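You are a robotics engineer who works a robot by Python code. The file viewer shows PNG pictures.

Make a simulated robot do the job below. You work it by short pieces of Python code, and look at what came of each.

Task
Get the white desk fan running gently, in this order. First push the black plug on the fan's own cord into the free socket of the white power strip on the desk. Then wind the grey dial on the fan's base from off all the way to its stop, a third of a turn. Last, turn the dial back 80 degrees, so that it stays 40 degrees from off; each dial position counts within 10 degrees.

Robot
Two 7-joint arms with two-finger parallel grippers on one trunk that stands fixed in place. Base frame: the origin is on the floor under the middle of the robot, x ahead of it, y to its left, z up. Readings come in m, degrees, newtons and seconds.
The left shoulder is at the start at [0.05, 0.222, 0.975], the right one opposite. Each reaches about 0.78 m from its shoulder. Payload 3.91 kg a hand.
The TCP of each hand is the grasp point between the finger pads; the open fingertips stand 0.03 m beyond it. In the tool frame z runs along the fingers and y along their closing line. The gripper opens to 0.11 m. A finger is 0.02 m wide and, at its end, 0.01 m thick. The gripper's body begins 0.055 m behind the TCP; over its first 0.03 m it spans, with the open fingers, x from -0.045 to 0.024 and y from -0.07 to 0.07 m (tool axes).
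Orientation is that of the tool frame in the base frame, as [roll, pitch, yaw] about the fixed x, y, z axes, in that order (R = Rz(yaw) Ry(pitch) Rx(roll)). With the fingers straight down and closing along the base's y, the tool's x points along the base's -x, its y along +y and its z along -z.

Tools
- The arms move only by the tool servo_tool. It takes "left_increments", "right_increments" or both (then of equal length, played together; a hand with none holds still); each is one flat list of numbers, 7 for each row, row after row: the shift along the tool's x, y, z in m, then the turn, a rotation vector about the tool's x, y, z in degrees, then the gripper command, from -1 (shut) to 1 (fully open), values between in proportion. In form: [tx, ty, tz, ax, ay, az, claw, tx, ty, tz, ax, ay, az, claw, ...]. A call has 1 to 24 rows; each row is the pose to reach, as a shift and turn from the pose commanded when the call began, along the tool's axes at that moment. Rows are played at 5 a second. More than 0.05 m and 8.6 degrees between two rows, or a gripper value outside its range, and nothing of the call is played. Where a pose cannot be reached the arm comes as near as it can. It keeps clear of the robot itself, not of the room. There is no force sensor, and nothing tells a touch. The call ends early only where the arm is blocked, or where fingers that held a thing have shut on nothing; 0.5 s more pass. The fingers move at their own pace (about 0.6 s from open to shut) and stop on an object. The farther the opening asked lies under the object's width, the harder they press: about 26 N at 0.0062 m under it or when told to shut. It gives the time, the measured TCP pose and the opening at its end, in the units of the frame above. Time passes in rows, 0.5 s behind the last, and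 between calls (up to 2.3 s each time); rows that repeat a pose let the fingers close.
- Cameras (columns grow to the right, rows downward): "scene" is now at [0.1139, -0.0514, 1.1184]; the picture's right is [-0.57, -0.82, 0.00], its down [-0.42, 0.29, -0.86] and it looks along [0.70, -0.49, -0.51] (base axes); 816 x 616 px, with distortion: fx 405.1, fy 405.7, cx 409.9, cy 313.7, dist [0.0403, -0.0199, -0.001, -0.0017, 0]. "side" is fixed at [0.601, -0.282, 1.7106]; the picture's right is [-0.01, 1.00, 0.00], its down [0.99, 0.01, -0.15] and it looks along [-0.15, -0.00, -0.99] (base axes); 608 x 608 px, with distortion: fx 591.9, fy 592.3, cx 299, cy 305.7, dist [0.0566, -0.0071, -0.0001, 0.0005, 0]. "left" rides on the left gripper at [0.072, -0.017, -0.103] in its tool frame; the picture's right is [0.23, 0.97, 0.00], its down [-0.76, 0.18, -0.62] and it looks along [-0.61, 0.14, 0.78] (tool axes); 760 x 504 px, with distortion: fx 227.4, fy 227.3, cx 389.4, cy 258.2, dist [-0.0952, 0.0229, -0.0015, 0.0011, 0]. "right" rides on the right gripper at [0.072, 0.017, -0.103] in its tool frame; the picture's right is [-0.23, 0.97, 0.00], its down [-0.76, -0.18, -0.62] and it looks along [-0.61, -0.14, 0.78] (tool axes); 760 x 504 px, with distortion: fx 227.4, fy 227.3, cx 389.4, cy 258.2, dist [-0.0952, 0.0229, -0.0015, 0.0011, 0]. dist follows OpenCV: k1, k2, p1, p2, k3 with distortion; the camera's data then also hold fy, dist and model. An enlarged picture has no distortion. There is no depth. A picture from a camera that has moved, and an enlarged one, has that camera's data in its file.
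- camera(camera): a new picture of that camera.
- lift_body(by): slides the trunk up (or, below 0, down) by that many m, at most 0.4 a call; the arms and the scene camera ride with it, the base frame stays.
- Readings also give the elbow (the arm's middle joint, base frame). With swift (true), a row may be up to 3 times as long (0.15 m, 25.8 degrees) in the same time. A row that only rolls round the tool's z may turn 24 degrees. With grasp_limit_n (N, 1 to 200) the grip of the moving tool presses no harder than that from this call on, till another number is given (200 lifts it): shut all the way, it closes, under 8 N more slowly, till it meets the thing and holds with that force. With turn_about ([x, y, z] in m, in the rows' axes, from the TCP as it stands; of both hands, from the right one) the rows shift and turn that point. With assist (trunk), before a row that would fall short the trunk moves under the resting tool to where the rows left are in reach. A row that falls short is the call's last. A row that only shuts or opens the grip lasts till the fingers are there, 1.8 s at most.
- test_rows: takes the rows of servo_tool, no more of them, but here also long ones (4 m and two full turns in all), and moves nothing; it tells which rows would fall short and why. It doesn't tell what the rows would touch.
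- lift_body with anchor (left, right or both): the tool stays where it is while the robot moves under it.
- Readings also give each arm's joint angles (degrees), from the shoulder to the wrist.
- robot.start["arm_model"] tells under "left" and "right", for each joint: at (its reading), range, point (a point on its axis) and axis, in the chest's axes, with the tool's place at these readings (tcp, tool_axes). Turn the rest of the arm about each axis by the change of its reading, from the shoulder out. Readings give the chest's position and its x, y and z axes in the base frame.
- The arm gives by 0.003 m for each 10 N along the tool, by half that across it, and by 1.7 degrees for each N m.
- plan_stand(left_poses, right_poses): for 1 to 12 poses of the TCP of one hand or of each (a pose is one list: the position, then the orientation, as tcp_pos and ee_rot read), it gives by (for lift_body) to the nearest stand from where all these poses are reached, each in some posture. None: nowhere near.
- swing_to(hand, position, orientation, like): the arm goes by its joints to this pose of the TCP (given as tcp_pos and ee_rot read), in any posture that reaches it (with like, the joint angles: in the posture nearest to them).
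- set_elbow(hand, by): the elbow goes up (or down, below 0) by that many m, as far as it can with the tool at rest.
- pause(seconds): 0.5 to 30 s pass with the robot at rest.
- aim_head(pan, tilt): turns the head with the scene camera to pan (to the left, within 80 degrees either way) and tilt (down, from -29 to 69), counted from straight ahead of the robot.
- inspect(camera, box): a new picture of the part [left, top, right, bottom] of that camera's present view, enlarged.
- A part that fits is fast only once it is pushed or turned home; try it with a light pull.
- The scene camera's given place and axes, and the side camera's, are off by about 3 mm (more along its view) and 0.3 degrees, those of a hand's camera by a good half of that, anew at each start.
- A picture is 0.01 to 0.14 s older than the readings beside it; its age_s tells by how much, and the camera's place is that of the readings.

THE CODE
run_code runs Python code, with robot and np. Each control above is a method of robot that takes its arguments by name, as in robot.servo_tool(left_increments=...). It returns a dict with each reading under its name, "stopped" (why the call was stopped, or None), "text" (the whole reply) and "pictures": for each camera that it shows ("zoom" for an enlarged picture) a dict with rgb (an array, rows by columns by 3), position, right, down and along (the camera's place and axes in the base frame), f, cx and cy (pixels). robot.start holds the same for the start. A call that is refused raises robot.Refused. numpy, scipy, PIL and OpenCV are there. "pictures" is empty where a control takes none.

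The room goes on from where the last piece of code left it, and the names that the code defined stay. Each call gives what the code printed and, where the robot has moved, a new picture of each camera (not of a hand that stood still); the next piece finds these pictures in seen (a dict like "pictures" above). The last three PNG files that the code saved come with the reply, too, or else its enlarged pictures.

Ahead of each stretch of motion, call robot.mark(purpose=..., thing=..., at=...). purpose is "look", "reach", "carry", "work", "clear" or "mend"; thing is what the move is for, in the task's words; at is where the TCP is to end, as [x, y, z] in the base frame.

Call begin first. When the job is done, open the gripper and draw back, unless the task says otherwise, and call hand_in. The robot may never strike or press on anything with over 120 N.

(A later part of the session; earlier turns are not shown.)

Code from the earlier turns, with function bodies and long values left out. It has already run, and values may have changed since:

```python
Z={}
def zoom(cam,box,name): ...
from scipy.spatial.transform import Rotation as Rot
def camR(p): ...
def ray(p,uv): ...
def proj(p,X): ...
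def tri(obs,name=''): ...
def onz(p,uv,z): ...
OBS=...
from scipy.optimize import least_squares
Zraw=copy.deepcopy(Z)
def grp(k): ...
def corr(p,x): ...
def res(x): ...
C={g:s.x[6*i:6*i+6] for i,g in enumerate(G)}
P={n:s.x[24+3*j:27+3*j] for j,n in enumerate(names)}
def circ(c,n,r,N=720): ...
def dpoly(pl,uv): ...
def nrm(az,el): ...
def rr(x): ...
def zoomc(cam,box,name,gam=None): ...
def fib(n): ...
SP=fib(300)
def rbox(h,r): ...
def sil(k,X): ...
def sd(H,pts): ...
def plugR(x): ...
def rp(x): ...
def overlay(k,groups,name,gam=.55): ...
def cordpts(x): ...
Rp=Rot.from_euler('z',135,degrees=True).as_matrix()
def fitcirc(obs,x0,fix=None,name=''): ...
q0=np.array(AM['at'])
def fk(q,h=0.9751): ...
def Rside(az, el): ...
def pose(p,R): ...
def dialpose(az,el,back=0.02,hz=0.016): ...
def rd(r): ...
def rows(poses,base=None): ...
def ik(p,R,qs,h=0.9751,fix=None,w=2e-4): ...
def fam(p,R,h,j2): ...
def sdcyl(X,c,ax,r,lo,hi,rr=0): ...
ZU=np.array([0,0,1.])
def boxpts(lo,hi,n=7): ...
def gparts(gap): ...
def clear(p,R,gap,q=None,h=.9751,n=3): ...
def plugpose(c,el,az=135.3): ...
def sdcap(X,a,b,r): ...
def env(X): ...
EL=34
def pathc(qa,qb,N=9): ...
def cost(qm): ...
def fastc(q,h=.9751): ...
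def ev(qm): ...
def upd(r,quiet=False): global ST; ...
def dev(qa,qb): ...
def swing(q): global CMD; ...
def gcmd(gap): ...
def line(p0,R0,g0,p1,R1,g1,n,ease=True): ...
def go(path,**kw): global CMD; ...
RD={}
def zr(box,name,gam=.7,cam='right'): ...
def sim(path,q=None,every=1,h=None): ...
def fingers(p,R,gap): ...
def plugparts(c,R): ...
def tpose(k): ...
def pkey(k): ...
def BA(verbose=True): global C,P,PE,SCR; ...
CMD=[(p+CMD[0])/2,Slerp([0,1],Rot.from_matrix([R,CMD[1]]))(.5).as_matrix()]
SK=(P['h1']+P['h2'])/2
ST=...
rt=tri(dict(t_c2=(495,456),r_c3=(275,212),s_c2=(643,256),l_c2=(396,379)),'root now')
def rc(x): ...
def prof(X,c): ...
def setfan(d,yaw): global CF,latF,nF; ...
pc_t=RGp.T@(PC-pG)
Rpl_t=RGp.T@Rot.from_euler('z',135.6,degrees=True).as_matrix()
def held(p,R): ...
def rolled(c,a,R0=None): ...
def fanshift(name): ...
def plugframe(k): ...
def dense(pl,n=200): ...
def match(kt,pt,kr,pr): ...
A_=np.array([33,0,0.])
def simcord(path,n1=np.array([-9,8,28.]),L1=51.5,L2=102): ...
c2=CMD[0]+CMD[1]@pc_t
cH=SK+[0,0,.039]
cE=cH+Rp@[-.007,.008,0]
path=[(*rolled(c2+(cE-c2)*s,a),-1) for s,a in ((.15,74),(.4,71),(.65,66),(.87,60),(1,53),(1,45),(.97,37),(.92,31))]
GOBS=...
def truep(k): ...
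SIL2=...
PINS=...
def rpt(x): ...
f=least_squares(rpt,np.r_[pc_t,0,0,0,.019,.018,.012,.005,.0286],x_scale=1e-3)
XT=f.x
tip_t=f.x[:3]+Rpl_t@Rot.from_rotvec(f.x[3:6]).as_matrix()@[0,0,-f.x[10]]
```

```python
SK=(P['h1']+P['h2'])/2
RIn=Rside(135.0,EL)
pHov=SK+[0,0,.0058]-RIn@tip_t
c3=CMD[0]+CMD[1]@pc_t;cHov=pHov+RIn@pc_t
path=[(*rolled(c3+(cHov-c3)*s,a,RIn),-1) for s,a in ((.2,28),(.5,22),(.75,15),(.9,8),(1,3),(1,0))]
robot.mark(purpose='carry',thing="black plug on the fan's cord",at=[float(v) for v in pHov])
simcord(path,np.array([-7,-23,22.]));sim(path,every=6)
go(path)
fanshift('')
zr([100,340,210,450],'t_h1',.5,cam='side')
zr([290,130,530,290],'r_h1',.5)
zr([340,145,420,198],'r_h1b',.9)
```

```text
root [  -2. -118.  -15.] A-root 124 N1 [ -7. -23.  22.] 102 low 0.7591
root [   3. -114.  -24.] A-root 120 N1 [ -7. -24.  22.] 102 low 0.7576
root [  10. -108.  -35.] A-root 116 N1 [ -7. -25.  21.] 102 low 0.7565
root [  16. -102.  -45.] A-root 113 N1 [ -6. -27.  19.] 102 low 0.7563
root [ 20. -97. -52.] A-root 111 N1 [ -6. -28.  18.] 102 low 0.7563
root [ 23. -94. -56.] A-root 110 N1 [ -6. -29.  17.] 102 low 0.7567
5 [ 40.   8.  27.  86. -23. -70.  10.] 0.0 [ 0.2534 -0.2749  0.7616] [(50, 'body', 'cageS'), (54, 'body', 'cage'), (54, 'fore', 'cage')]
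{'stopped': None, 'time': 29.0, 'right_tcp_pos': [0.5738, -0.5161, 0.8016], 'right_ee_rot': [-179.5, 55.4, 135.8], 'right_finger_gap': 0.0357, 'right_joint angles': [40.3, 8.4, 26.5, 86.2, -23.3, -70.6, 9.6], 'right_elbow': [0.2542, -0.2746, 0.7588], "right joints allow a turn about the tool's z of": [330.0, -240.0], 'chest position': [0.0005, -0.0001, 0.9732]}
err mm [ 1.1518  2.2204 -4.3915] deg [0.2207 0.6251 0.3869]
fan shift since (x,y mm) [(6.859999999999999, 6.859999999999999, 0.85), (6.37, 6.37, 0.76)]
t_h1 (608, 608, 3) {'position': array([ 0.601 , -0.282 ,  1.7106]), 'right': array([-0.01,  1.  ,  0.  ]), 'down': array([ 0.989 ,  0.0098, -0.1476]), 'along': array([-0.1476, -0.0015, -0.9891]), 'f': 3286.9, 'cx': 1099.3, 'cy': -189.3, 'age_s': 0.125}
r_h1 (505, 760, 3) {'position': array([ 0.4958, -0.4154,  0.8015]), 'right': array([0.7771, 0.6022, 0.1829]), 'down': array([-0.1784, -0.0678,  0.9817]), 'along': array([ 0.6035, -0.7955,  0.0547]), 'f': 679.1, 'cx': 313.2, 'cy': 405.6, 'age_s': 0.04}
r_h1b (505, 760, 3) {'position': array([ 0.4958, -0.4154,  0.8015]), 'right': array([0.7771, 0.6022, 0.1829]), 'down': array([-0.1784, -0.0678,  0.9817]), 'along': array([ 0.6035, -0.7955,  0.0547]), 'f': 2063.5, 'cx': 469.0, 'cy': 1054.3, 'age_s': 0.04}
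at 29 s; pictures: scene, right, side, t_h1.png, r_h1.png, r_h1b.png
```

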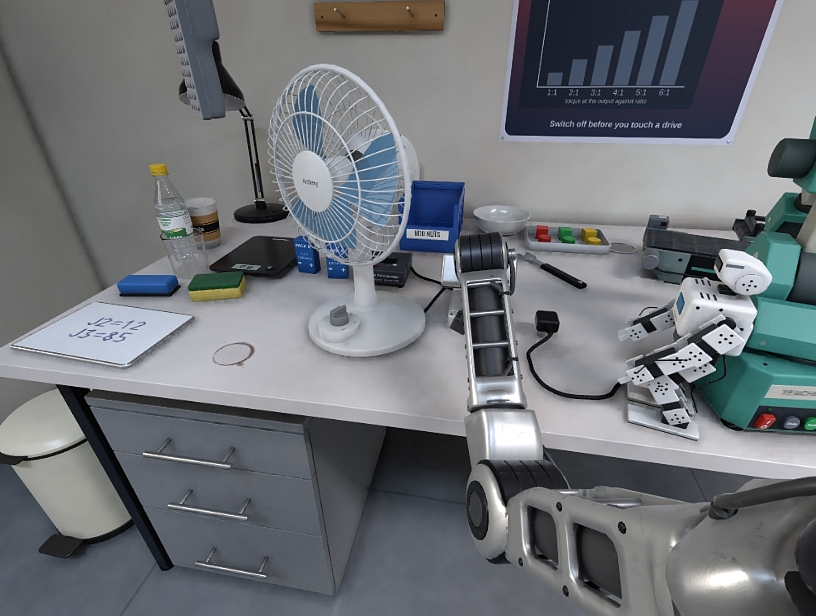

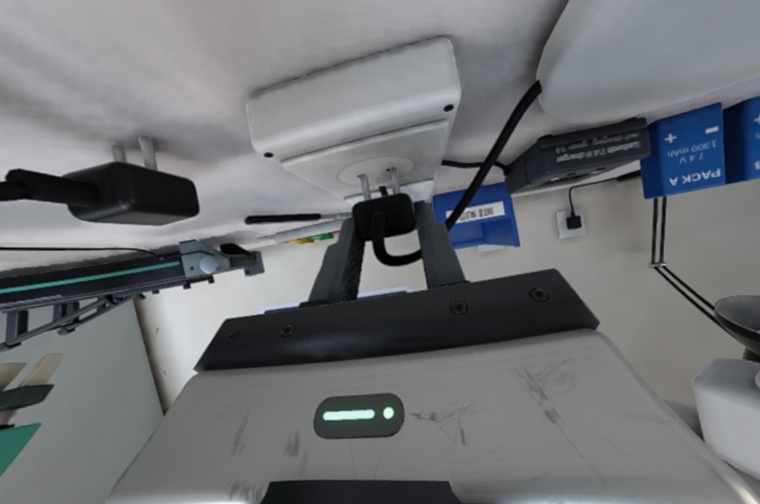

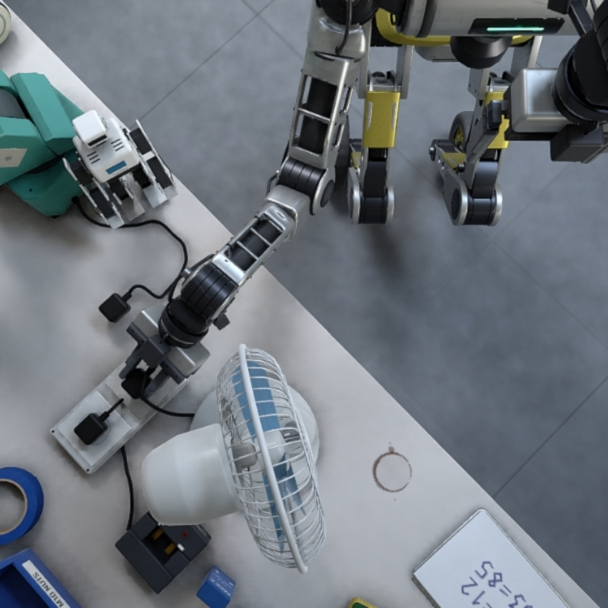

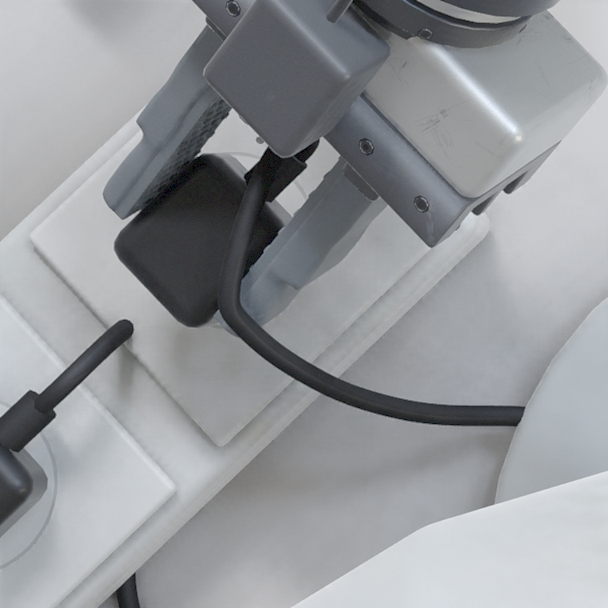

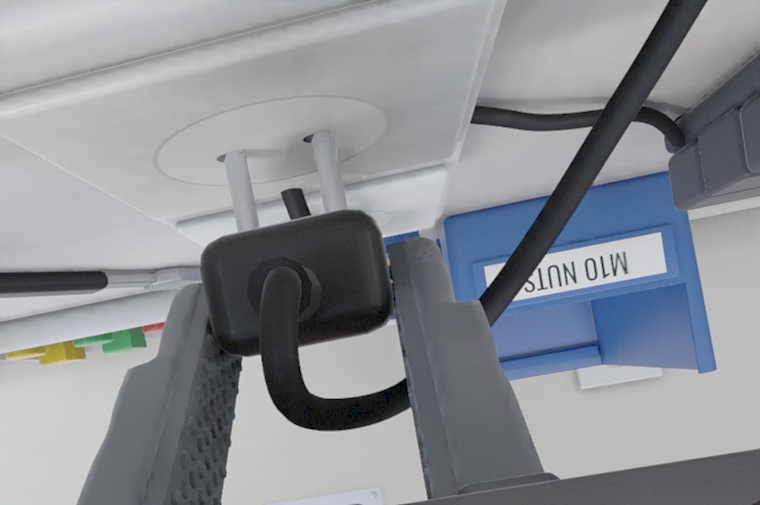

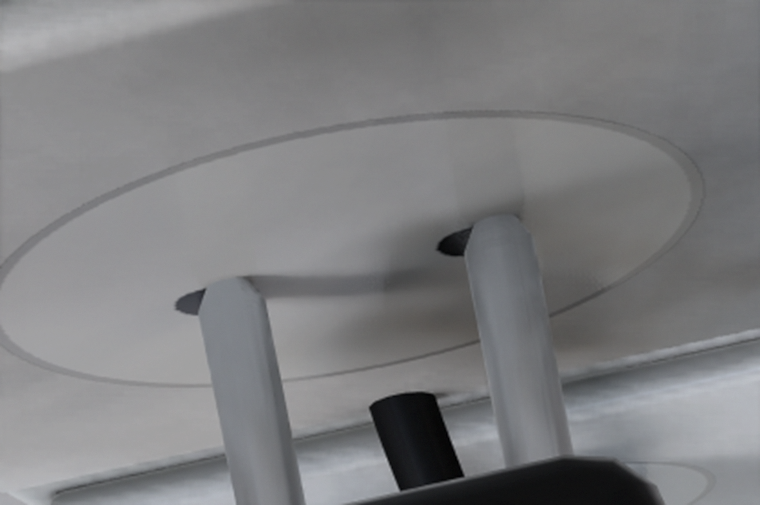

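```python
zr([255,85,465,224],'r_h1c',1.0)
zr([290,260,460,387],'s_h1',.7,cam='scene')
```

```text
r_h1c (505, 760, 3) {'position': array([ 0.4958, -0.4154,  0.8015]), 'right': array([0.7771, 0.6022, 0.1829]), 'down': array([-0.1784, -0.0678,  0.9817]), 'along': array([ 0.6035, -0.7955,  0.0547]), 'f': 751.1, 'cx': 488.5, 'cy': 617.7, 'age_s': 0.04}
s_h1 (612, 816, 3) {'position': array([ 0.1146, -0.0515,  1.1161]), 'right': array([-0.5709, -0.821 ,  0.0004]), 'down': array([-0.4229,  0.2937, -0.8573]), 'along': array([ 0.7038, -0.4896, -0.5148]), 'f': 1951.0, 'cx': 574.4, 'cy': 258.7, 'age_s': 0.019}
at 29 s; pictures: r_h1c.png, s_h1.png
```

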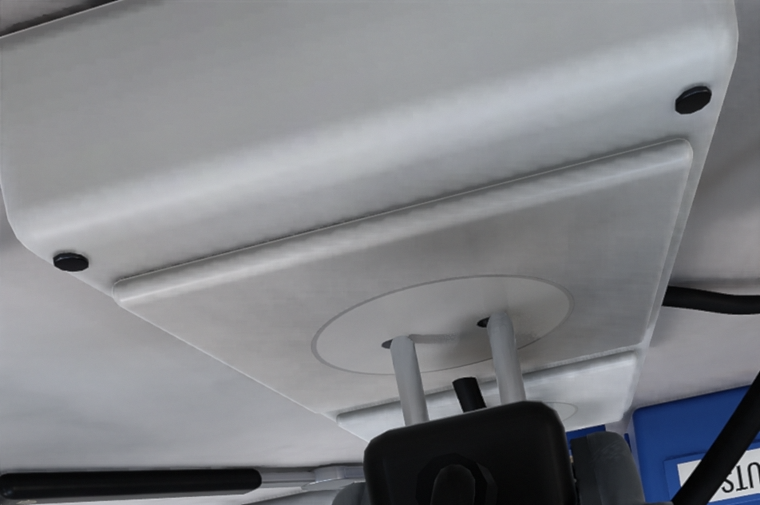

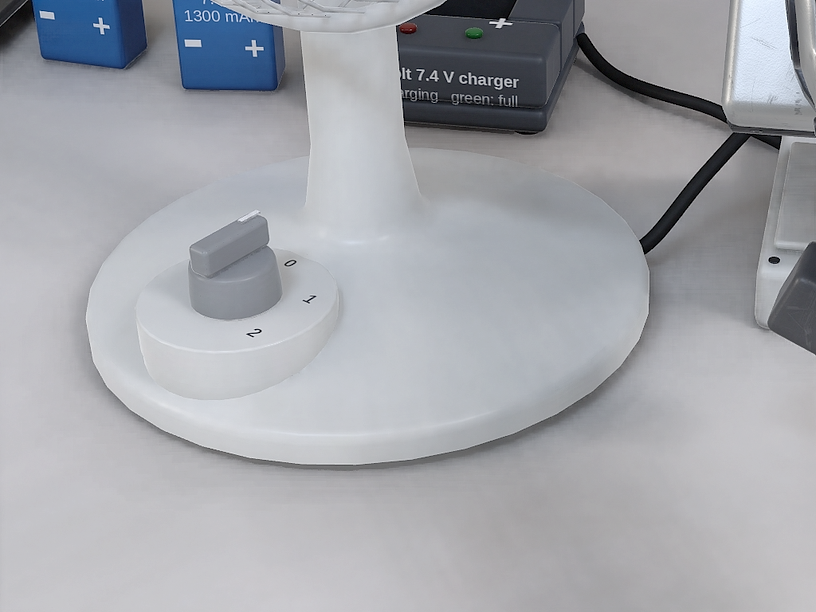

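```python
ring_m3=[(194,135),(215,88),(270,61),(350,53),(450,63),(550,92),(650,145),(715,205),(733,250),(700,300),(610,318),(500,310),(400,284),(300,237),(225,185)]
RD['r_m3b']=RD['r_m3']
X=np.array([onz('r_m3b',u,SK[2]) for u in ring_m3]);f=least_squares(lambda x:np.linalg.norm(X[:,:2]-x[:2],axis=1)-x[2],[*SK[:2],.025]);print('ring',(f.x[:2]-SK[:2])*1000,f.x[2],f.fun.std());RR=f.x[2]
def locate(pts,rings,screws):
    k0=pts[0][0] if pts else list(rings)[0];p,R=tpose(k0)
    def cam(k,e):
        q=corr(Zraw[k],C['r']);dR=Rot.from_rotvec(e[3:]).as_matrix();q['position']=p+e[:3]+dR@(q['position']-p)
        for a in('right','down','along'): q[a]=dR@q[a]
        return q
    def r(e):
        o=list(e[:3]/.0006)+list(e[3:]/np.radians(.15))
        for k,n,uv in pts: o+=list((proj(cam(k,e),P[n])[0]-uv)/1.5)
        for k in rings:
            H_,u=sil(cam(k,e),circ(SK,ZU,RR));o+=list(sd(H_,rings[k])/1.5)
        for k,uv,i in screws: o+=list((proj(k,p+e[:3]+Rot.from_rotvec(e[3:]).as_matrix()@R@[-SCR[0],np.sign(i)*SCR[1+abs(i)],SCR[1]])[0]-uv)/1.5)
        return o
    f=least_squares(r,np.zeros(6),x_scale=1e-3);print('pose corr',f.x[:3]*1000,np.degrees(f.x[3:]),np.round(f.fun[6:],1))
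    PE[pkey(k0)]=f.x
    for k in Zraw:
        if k[0]=='r' and k in RD and pkey(k)==pkey(k0): Z[k]=cam(k,f.x)
    return truep(k0)
p,R=locate([('r_h1c','sc1',(693,101)),('r_h1c','sc2',(71,263.5))],{'r_h1b':[(0,265),(100,200),(250,148),(400,117),(500,110),(600,119),(680,150),(705,190),(680,240),(600,296),(450,356),(350,377),(150,387),(50,372),(0,336)]},[('t_h1',(233,8),-1),('t_h1',(366,147),1),('t_h1',(421,204),2)])
print('tip centre - socket (plug frame mm)',(p+R@tip_t-SK)@Rp*1000,'plug tilt',Rot.from_matrix(Rp.T@R@Rpl_t).as_rotvec(degrees=True))
print('true-cmd',(p-CMD[0])@Rp*1000)
for uv,n in (((500,246),'h1'),((232,307),'h2')): print([(onz('r_h1b',uv,SK[2]+h)-P[n])@Rp*1000 for h in(.0015,.0023)])
gr=[(circ(P[n],ZU,.0026),(0,255,0)) for n in('h1','h2')]+[(p+R@tip_t+SP*.0024+R@Rpl_t@[0,s*.0095,0],(255,0,0)) for s in(-1,1)]
overlay('r_h1b',gr,'o1.png',.9);
```

```text
ring [0.1789 0.0412] 0.025395883974613127 0.0003004476516547248
pose corr [-0.7204  0.9459  0.1044] [ 0.0792  0.1654 -0.0919] [ 0.6 -1.6 -0.2 -0.8  0.5 -2.  -2.8 -0.5  0.4 -0.2 -1.8 -2.3 -2.4 -1.9  0.8  0.3 -1.7 -0.7 -5.6  3.1 -1.6  2.5 -1.9  2.4 -1.6]
tip centre - socket (plug frame mm) [ 2.5648 -2.3482  1.2852] plug tilt [ 0.3458 -0.7713  0.2952]
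true-cmd [ 1.9339 -2.5439 -4.2871]
[array([ 2.8379, -1.427 ,  1.5013]), array([ 5.2919, -1.5669,  2.3013])]
[array([ 2.9689, -1.525 ,  1.4987]), array([ 5.4213, -1.9902,  2.2987])]
at 29 s; pictures: o1.png
```

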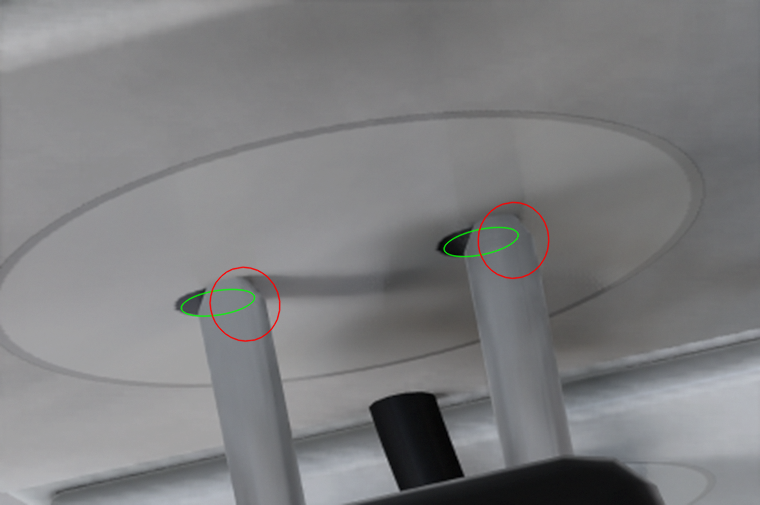

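```python
pFull=SK+[0,0,.012-.0286]-RIn@tip_t
robot.mark(purpose='work',thing="black plug into the free socket",at=[float(v) for v in pFull])
path=[(pHov+Rp@d/1000,RIn,-1) for d in ([-1.4,1,0],[-2.5,1.8,0],[-2.5,1.8,-1.5],[-2.4,1.7,-3.5])]
go(path)
fanshift('')
zr([100,340,210,450],'t_h2',.5,cam='side')
zr([255,85,465,224],'r_h2c',1.0)
zr([340,145,420,198],'r_h2b',.9)
```

```text
{'stopped': None, 'time': 30.1, 'right_tcp_pos': [0.5727, -0.5193, 0.7985], 'right_ee_rot': [-179.4, 55.3, 135.7], 'right_finger_gap': 0.0357, 'right_joint angles': [40.2, 8.6, 26.7, 85.4, -23.1, -69.9, 9.6], 'right_elbow': [0.2539, -0.2749, 0.7597], "right joints allow a turn about the tool's z of": [330.0, -240.0], 'chest position': [0.0006, -0.0001, 0.9732]}
err mm [-0.4432  1.9195 -3.9915] deg [0.2511 0.7359 0.2046]
fan shift since (x,y mm) [(0.98, 0.98, 0.97), (0.98, 0.98, 0.94)]
t_h2 (608, 608, 3) {'position': array([ 0.601 , -0.282 ,  1.7106]), 'right': array([-0.01,  1.  ,  0.  ]), 'down': array([ 0.989 ,  0.0098, -0.1476]), 'along': array([-0.1476, -0.0015, -0.9891]), 'f': 3286.9, 'cx': 1099.3, 'cy': -189.3, 'age_s': 0.091}
r_h2c (505, 760, 3) {'position': array([ 0.4964, -0.4178,  0.7988]), 'right': array([0.7767, 0.6033, 0.1811]), 'down': array([-0.1761, -0.068 ,  0.982 ]), 'along': array([ 0.6048, -0.7946,  0.0535]), 'f': 751.1, 'cx': 488.5, 'cy': 617.7, 'age_s': 0.04}
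r_h2b (505, 760, 3) {'position': array([ 0.4964, -0.4178,  0.7988]), 'right': array([0.7767, 0.6033, 0.1811]), 'down': array([-0.1761, -0.068 ,  0.982 ]), 'along': array([ 0.6048, -0.7946,  0.0535]), 'f': 2063.5, 'cx': 469.0, 'cy': 1054.3, 'age_s': 0.04}
at 30 s; pictures: scene, right, side, t_h2.png, r_h2c.png, r_h2b.png
```

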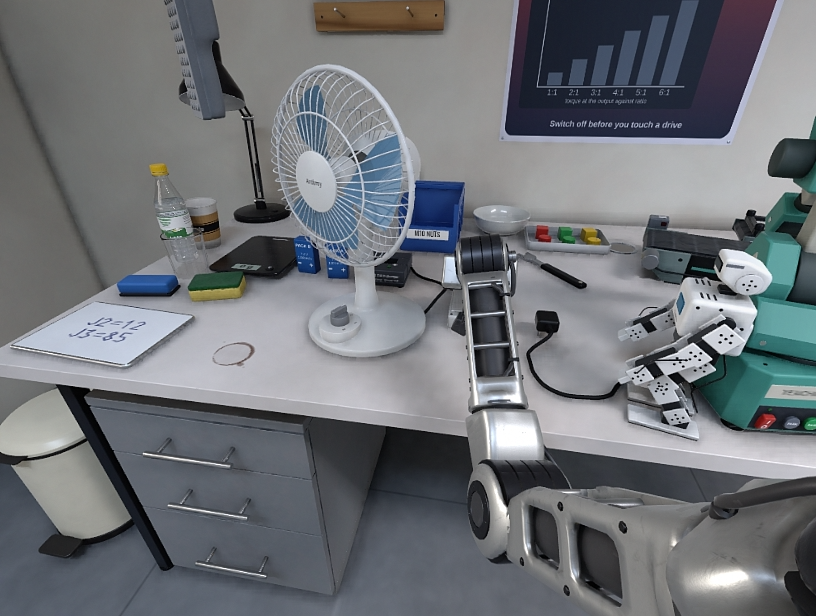

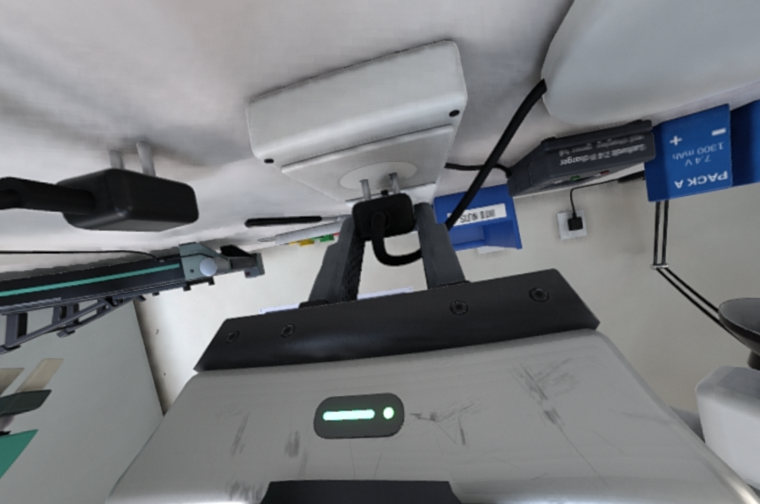

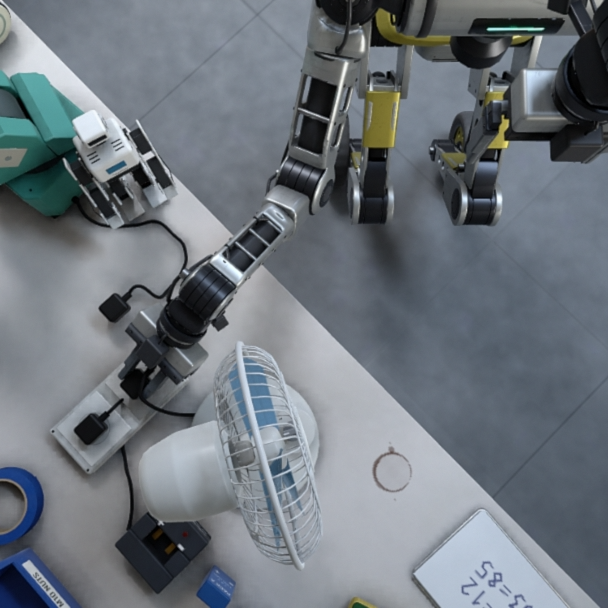

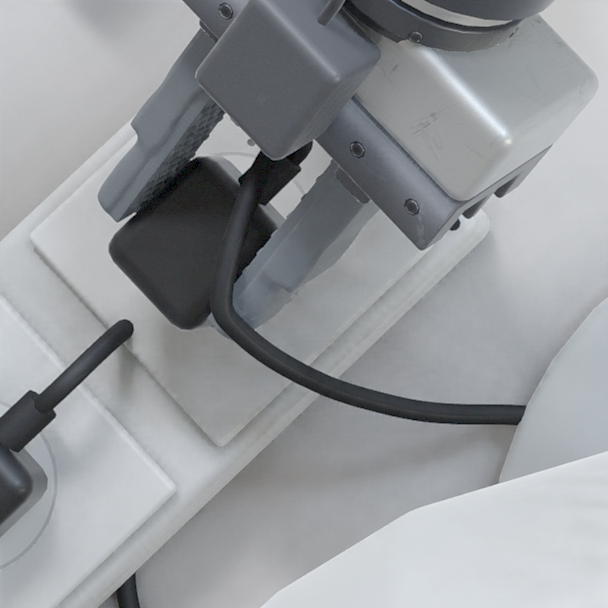

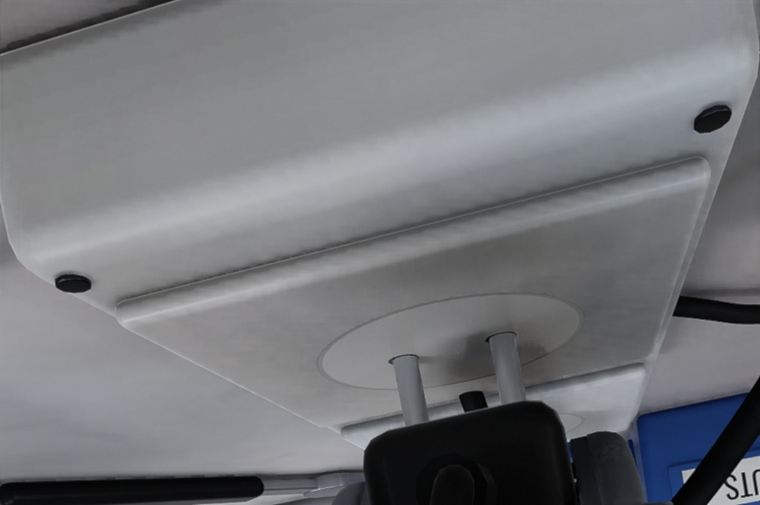

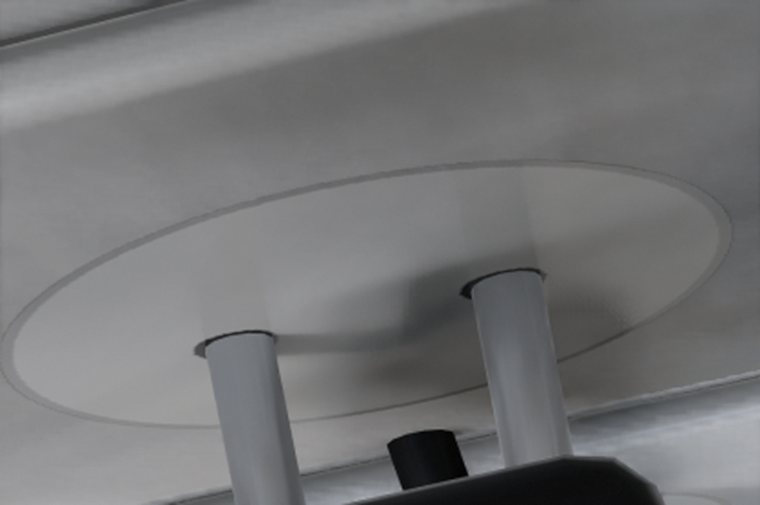

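```python
path=[(pHov+Rp@d/1000,RIn,-1) for d in ([-1.9,1.3,-5.5],[-1,.5,-8],[-.4,-.1,-11],[-.4,-.2,-14],[-.4,-.2,-17],[-.4,-.2,-20],[-.6,-.2,-22.5],[-.9,-.2,-24.5],[-1.1,-.2,-25.8])]
go(path)
fanshift('')
p,R=rd(ST);print('tip centre - socket',(p+R@tip_t-SK)@Rp*1000)
zr([100,340,210,450],'t_h3',.5,cam='side')
zr([255,105,465,244],'r_h3c',.8)
zr([340,170,430,230],'r_h3b',.6)
```

```text
{'stopped': None, 'time': 32.1, 'right_tcp_pos': [0.5721, -0.5187, 0.7879], 'right_ee_rot': [179.3, 57.1, 134.2], 'right_finger_gap': 0.0357, 'right_joint angles': [38.1, 7.9, 27.1, 85.7, -23.5, -66.5, 11.3], 'right_elbow': [0.2452, -0.2734, 0.7532], "right joints allow a turn about the tool's z of": [330.0, -250.0], 'chest position': [-0.0013, 0.0007, 0.9731]}
err mm [-1.4674  0.2568  7.7085] deg [-0.5123 -1.0471 -0.2159]
fan shift since (x,y mm) [(0.0, -0.49, 0.98), (0.0, -0.49, 0.97)]
tip centre - socket [ -0.7745   0.4161 -11.952 ]
t_h3 (608, 608, 3) {'position': array([ 0.601 , -0.282 ,  1.7106]), 'right': array([-0.01,  1.  ,  0.  ]), 'down': array([ 0.989 ,  0.0098, -0.1476]), 'along': array([-0.1476, -0.0015, -0.9891]), 'f': 3286.9, 'cx': 1099.3, 'cy': -189.3, 'age_s': 0.081}
r_h3c (505, 760, 3) {'position': array([ 0.495 , -0.4168,  0.7847]), 'right': array([0.7763, 0.5987, 0.1972]), 'down': array([-0.2076, -0.0525,  0.9768]), 'along': array([ 0.5953, -0.7992,  0.0835]), 'f': 766.0, 'cx': 489.8, 'cy': 552.6, 'age_s': 0.03}
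r_h3b (505, 760, 3) {'position': array([ 0.495 , -0.4168,  0.7847]), 'right': array([0.7763, 0.5987, 0.1972]), 'down': array([-0.2076, -0.0525,  0.9768]), 'along': array([ 0.5953, -0.7992,  0.0835]), 'f': 1863.9, 'cx': 417.5, 'cy': 735.7, 'age_s': 0.03}
at 32 s; pictures: scene, right, side, t_h3.png, r_h3c.png, r_h3b.png
```

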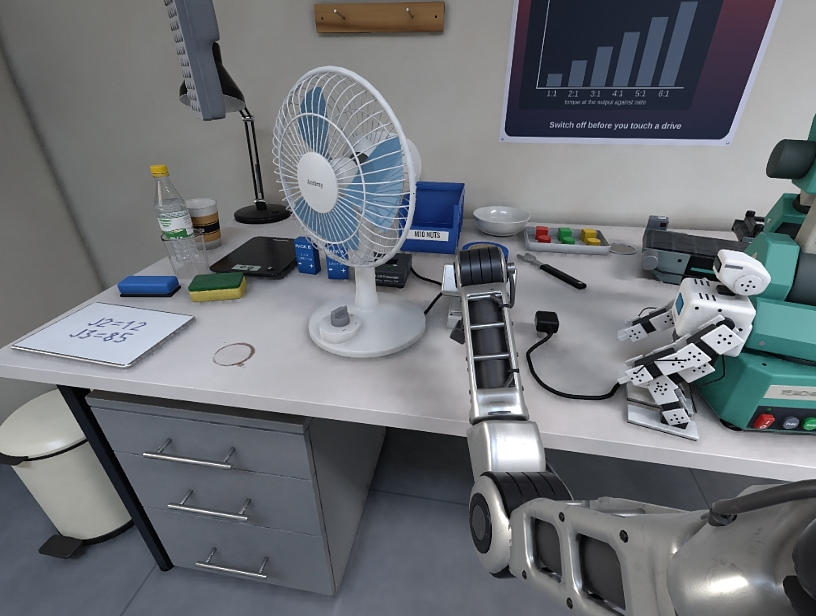

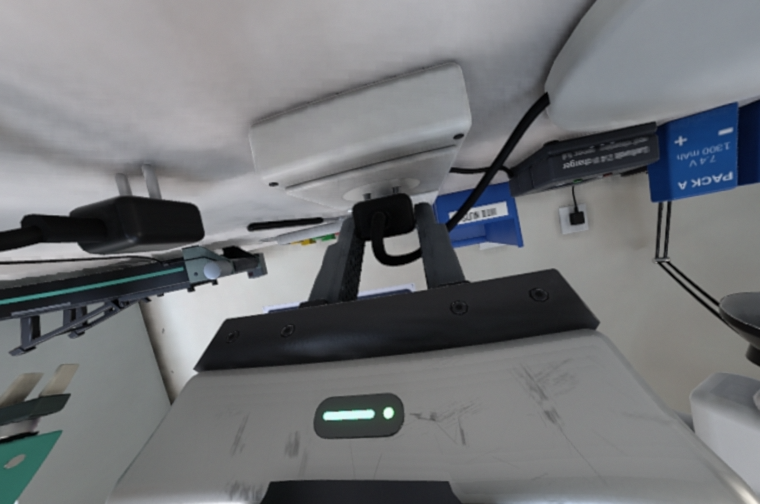

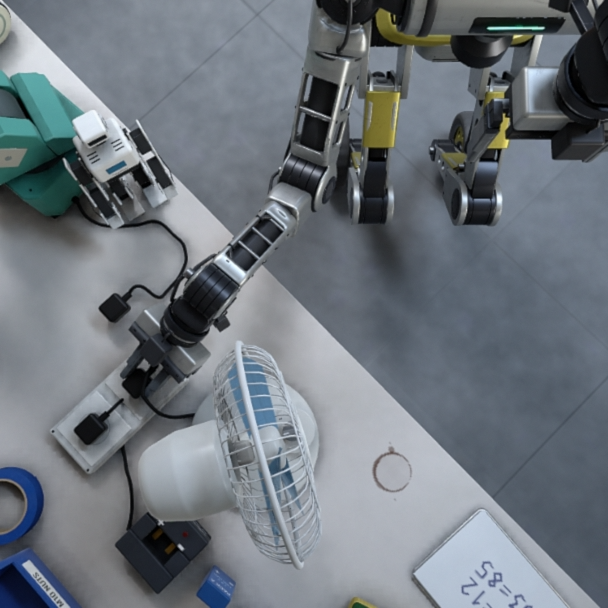

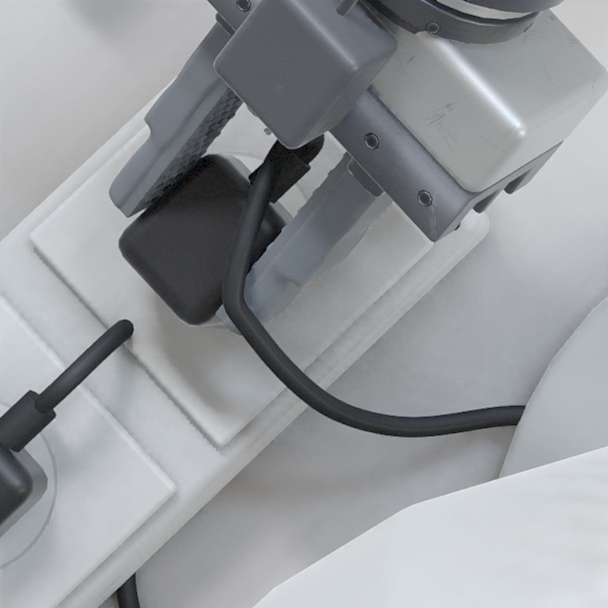

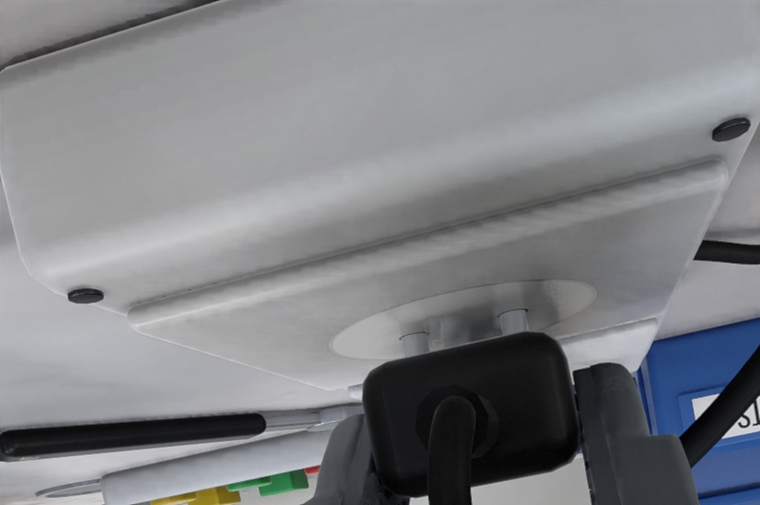

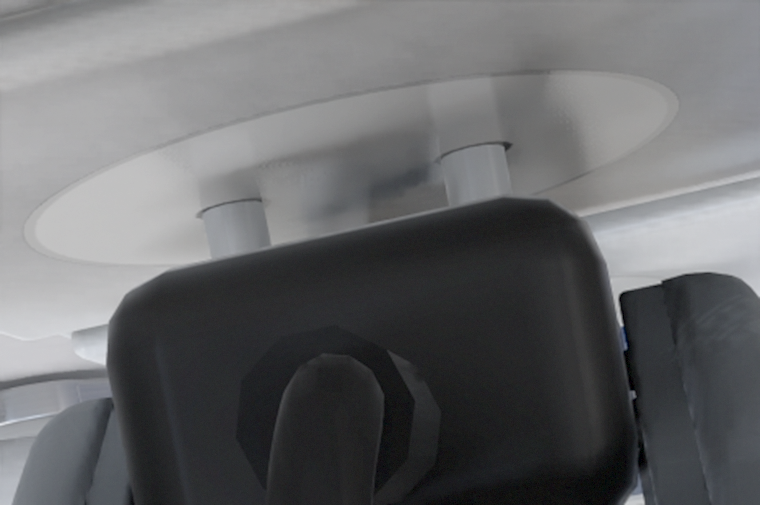

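```python
def press(d,rot):
    R=Rot.from_rotvec(np.array([.45,.95,.2])*rot,degrees=True).as_matrix()@RIn
    return (pHov+Rp@d/1000+RIn@pc_t-R@pc_t,R,-1)
go([press([-.9,-.3,-27.5],.3),press([-.8,-.3,-29.5],.6),press([-.8,-.4,-31.3],.9),press([-.8,-.4,-32.5],1)])
p,R=rd(ST);print('tip centre - socket',(p+R@tip_t-SK)@Rp*1000,'plug tilt',Rot.from_matrix(Rp.T@R@Rpl_t).as_rotvec(degrees=True))
zr([255,105,465,244],'r_h4c',.8)
zr([340,170,430,230],'r_h4b',.6)
```

```text
{'stopped': None, 'time': 33.1, 'right_tcp_pos': [0.5722, -0.5191, 0.7879], 'right_ee_rot': [-180.0, 57.1, 135.0], 'right_finger_gap': 0.0357, 'right_joint angles': [38.1, 8.0, 27.0, 85.2, -23.6, -66.4, 11.2], 'right_elbow': [0.2458, -0.2765, 0.7524], "right joints allow a turn about the tool's z of": [330.0, -240.0], 'chest position': [-0.0008, 0.001, 0.9724]}
err mm [-1.558  -0.3133 14.1249] deg [-1.2265 -1.7292 -0.1966]
tip centre - socket [ -1.1214   0.8682 -11.9609] plug tilt [ 0.   1.1 -0. ]
r_h4c (505, 760, 3) {'position': array([ 0.4947, -0.4153,  0.7838]), 'right': array([0.777 , 0.5998, 0.1909]), 'down': array([-0.2025, -0.0489,  0.9781]), 'along': array([ 0.596 , -0.7987,  0.0835]), 'f': 766.0, 'cx': 489.8, 'cy': 552.6, 'age_s': 0.026}
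r_h4b (505, 760, 3) {'position': array([ 0.4947, -0.4153,  0.7838]), 'right': array([0.777 , 0.5998, 0.1909]), 'down': array([-0.2025, -0.0489,  0.9781]), 'along': array([ 0.596 , -0.7987,  0.0835]), 'f': 1863.9, 'cx': 417.5, 'cy': 735.7, 'age_s': 0.026}
at 33 s; pictures: scene, side, r_h4c.png, r_h4b.png
```

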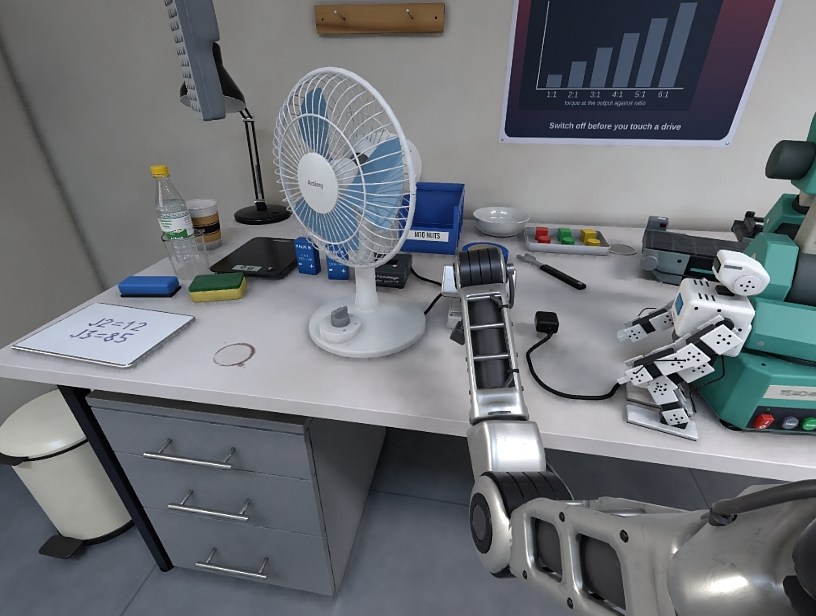

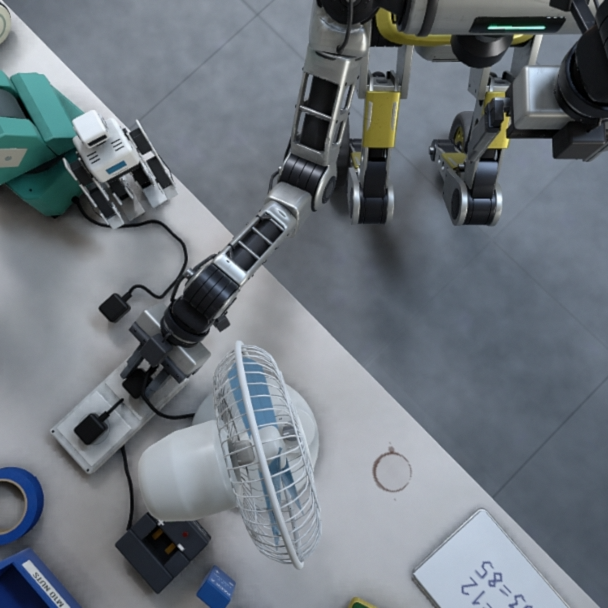

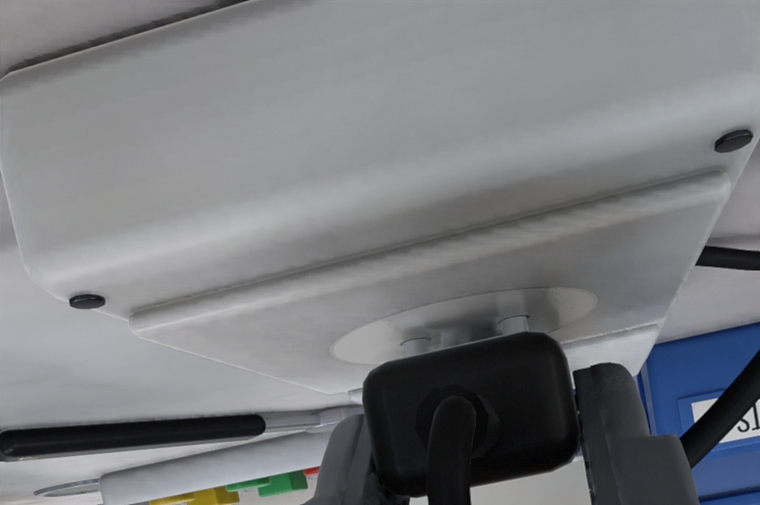

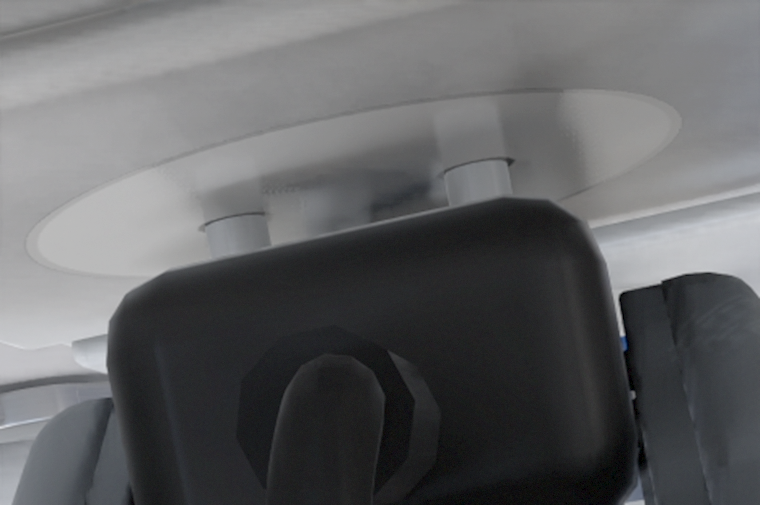

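```python
SIL3={'s_plug':[(475,86),(520,88),(555,91),(567,103),(567,140),(564,172),(555,186),(535,187),(475,183),(462,175),(459,150),(462,115),(467,95)],
'r_pre':[(252,335),(290,330),(315,327),(330,338),(341,362),(343,380),(335,388),(290,393),(252,397),(242,390),(239,365)],
'r_m1':[(80,47),(110,26),(145,8),(160,14),(185,55),(208,100),(205,113),(170,138),(158,139),(120,110),(100,88),(79,55)],
'r_m2':[(129,105),(150,89),(175,77),(205,72),(220,82),(240,118),(225,195),(205,199),(175,190),(150,155)],
'l_plug':[(64,358),(90,326),(125,310),(140,313),(195,348),(201,361),(175,385),(140,406),(100,385)]}
BX=rbox(XT[6:9],XT[9])
f=least_squares(lambda x:np.concatenate([sd(sil(k,x[:3]+BX@Rp.T)[0],SIL3[k]) for k in SIL3]),SK+Rp@[-.1,0,.014],x_scale=1e-3)
print('charger plug centre rel. free socket',(f.x-SK)@Rp*1000,f.fun.std())
f=least_squares(lambda x:np.concatenate([sd(sil(k,x[:3]+rbox(x[3:6],x[6])@Rp.T)[0],SIL3[k]) for k in SIL3]),np.r_[f.x,XT[6:10]],x_scale=1e-3)
print((f.x[:3]-SK)@Rp*1000,f.x[3:]*1000,f.fun.std())
p,R=locate([('r_h4c','sc1',(734,142.5)),('r_h4c','sc2',(87,303))],{'r_h4b':[(26,243),(60,206),(150,168),(300,122),(450,95),(560,88),(650,98),(682,123),(650,155),(580,185),(120,276),(50,268)]},[])
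print('our plug centre',(p+R@XT[:3]-SK)@Rp*1000,'tip',(p+R@tip_t-SK)@Rp*1000,Rot.from_matrix(Rp.T@R@Rpl_t).as_rotvec(degrees=True))
p,R=locate([('r_h3c','sc1',(731.5,131)),('r_h3c','sc2',(86,297.5))],{'r_h3b':[(24,232),(60,194),(150,153),(300,105),(450,77),(560,70),(650,81),(679,107),(650,140),(580,173),(120,265),(50,257)]},[])
print('before',(p+R@XT[:3]-SK)@Rp*1000)
```

```text
charger plug centre rel. free socket [-99.6886   0.0983  11.4146] 1.871483717166374
[-99.7787   0.0887  11.4036] [19.7504 17.7337 11.5934  5.7382] 1.8602607291602686
pose corr [0.0808 0.2253 0.0474] [-0.151  -0.3304  0.0521] [-1.   0.2  1.6  0.3 -1.6 -0.2 -1.8  0.3  0.7 -0.3 -2.1 -0.1 -0.6 -3.1 -0.4  0.1]
our plug centre [-0.7287  0.7915 16.9057] tip [ -1.2914   0.5337 -11.8052] [-0.1274  1.4404  0.0509]
pose corr [-0.3211  1.5003  0.1112] [-0.083  -0.3001  0.0148] [-0.3  0.1  1.4  0.3 -1.3 -1.4 -2.   0.5  1.   0.  -1.8 -1.  -0.3 -2.  -1.  -0.4]
before [ 0.8269 -0.0857 16.9559]
at 33 s; pictures: none, as the robot has not moved
```

```python
def jac(q,h=.973):
    p0,R0,_=fk(q,h);J=np.zeros((6,7))
    for i in range(7):
        d=np.zeros(7);d[i]=1e-3;p1,R1,_=fk(q+d,h);J[:,i]=np.r_[p1-p0,Rot.from_matrix(R1@R0.T).as_rotvec()]/np.radians(1e-3)
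    return J
def wrench(F,at): return np.r_[F,np.cross(Rp@(np.array(at)-[16.6,0,18])/1000,F)]
DATA=[(np.array([36.0,29.9,-4.2,88.2,-5.8,-80.3,39.0]),wrench(Rp@[.23,-.63,-.73],[-22,8,14]),[-.7,2.2,-3.3,.6,.4,.5]),
(np.array([40.3,8.4,26.5,86.2,-23.3,-70.6,9.6]),wrench(Rp@[.3,-.67,-.68],[-10,-22,17]),[.6,2.9,-4.3,.28,.72,.33]),
(np.array([40.2,8.6,26.7,85.4,-23.1,-69.9,9.6]),wrench(Rp@[.3,-.67,-.68],[-10,-22,17]),[-.3,2.1,-4.0,.25,.73,.2]),
(np.array([38.1,7.9,27.1,85.7,-23.5,-66.5,11.3]),wrench(ZU,[0,0,-20]),[-1.7,1.2,7.8,-.56,-1.2,-.2]),
(np.array([38.1,8,27,85.2,-23.6,-66.4,11.2]),wrench(ZU,[0,0,-20]),[-1.5,-.1,13.8,-1.3,-1.9,-.17])]
Js=[jac(d[0]) for d in DATA];U=np.r_[[1000]*3,[57.3]*3]
def cj(x): return np.diag(np.exp(x[[0,0,1,1,2,2,3]]))
def rs(x): return np.r_[np.concatenate([((J@cj(x)@J.T@d[1]*F)*U-d[2])/([.5]*3+[.15]*3)*w for J,d,F,w in zip(Js,DATA,x[4:],(1,1,1,.5,.3))]),(x[5]-18)/2]
f=least_squares(rs,np.r_[np.log([1/1500,1/1000,1/300,1/50]),15,18,18,22,40]);print(1/np.exp(f.x[:4]),f.x[4:]);print(np.round(f.fun[:-1].reshape(-1,6),1))
Cq=cj(f.x);Cx=Js[-1]@Cq@Js[-1].T
dv=Cx@wrench(ZU,[0,0,-20]);print('per N vertical',dv*U)
for J,d in zip(Js[3:],DATA[3:]):
    W=np.linalg.solve(J@Cq@J.T,np.array(d[2])/U);print('F plug frame',W[:3]@Rp,'M at face',(W[3:]-np.cross(Rp@[-.0166,0,-.035],W[:3]))@Rp)
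J0=jac(q0);print('start pose',np.diag(J0@Cq@J0.T)*U)
```

```text
[3750.3563 1116.239   649.3975  130.0628] [15.9204 18.     14.9442 25.9487 46.9348]
[[ 2.5  0.9  0.2 -2.4 -0.  -1. ]
 [ 1.6  0.3  0.9  0.2 -1.   1.2]
 [ 2.9  0.9  1.6  0.  -1.7  1.5]
 [ 2.4 -2.1 -0.3 -0.5  0.8  0.6]
 [ 1.7 -1.  -0.1  0.1  0.4  0.3]]
per N vertical [ 0.0295 -0.036   0.29   -0.027  -0.0364 -0.0006]
F plug frame [216.3001  56.1479  -6.6532] M at face [-7.5368 31.8716  8.356 ]
F plug frame [234.0076  67.8227   6.1565] M at face [-8.8715 36.8844 10.779 ]
start pose [0.0661 0.0842 0.0821 0.1061 0.1478 0.4963]
at 33 s; pictures: none, as the robot has not moved
```

```python
zc=(CMD[0]-pHov)[2];print((CMD[0]-pHov)@Rp*1000)
Rt=Rot.from_rotvec([1.1,1.55,.15],degrees=True).as_matrix()@RIn
go(line(CMD[0],CMD[1],-1,pHov+Rp@[.001,-.0007,zc],Rt,-1,5,ease=False))
p,R=rd(ST);print('tip centre - socket',(p+R@tip_t-SK)@Rp*1000,'plug tilt',Rot.from_matrix(Rp.T@R@Rpl_t).as_rotvec(degrees=True))
zr([255,105,465,244],'r_h5c',.8)
zr([340,170,430,230],'r_h5b',.6)
```

```text
[ -1.1145  -0.455  -32.2164]
{'stopped': None, 'time': 34.2, 'right_tcp_pos': [0.5721, -0.5192, 0.7877], 'right_ee_rot': [179.6, 56.8, 134.6], 'right_finger_gap': 0.0357, 'right_joint angles': [38.2, 8.0, 27.1, 85.4, -23.4, -66.6, 11.1], 'right_elbow': [0.2458, -0.2765, 0.7524], "right joints allow a turn about the tool's z of": [330.0, -240.0], 'chest position': [-0.0003, 0.0005, 0.9723]}
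err mm [-0.3361 -2.0817 13.9249] deg [-1.5116 -2.2707 -0.2182]
tip centre - socket [ -0.8821   0.8532 -12.2481] plug tilt [-0.2186  0.8008 -0.0668]
r_h5c (505, 760, 3) {'position': array([ 0.4956, -0.4168,  0.7845]), 'right': array([0.7767, 0.5996, 0.193 ]), 'down': array([-0.2009, -0.0545,  0.9781]), 'along': array([ 0.597 , -0.7984,  0.0782]), 'f': 766.0, 'cx': 489.8, 'cy': 552.6, 'age_s': 0.022}
r_h5b (505, 760, 3) {'position': array([ 0.4956, -0.4168,  0.7845]), 'right': array([0.7767, 0.5996, 0.193 ]), 'down': array([-0.2009, -0.0545,  0.9781]), 'along': array([ 0.597 , -0.7984,  0.0782]), 'f': 1863.9, 'cx': 417.5, 'cy': 735.7, 'age_s': 0.022}
at 34 s; pictures: scene, side, r_h5c.png, r_h5b.png
```

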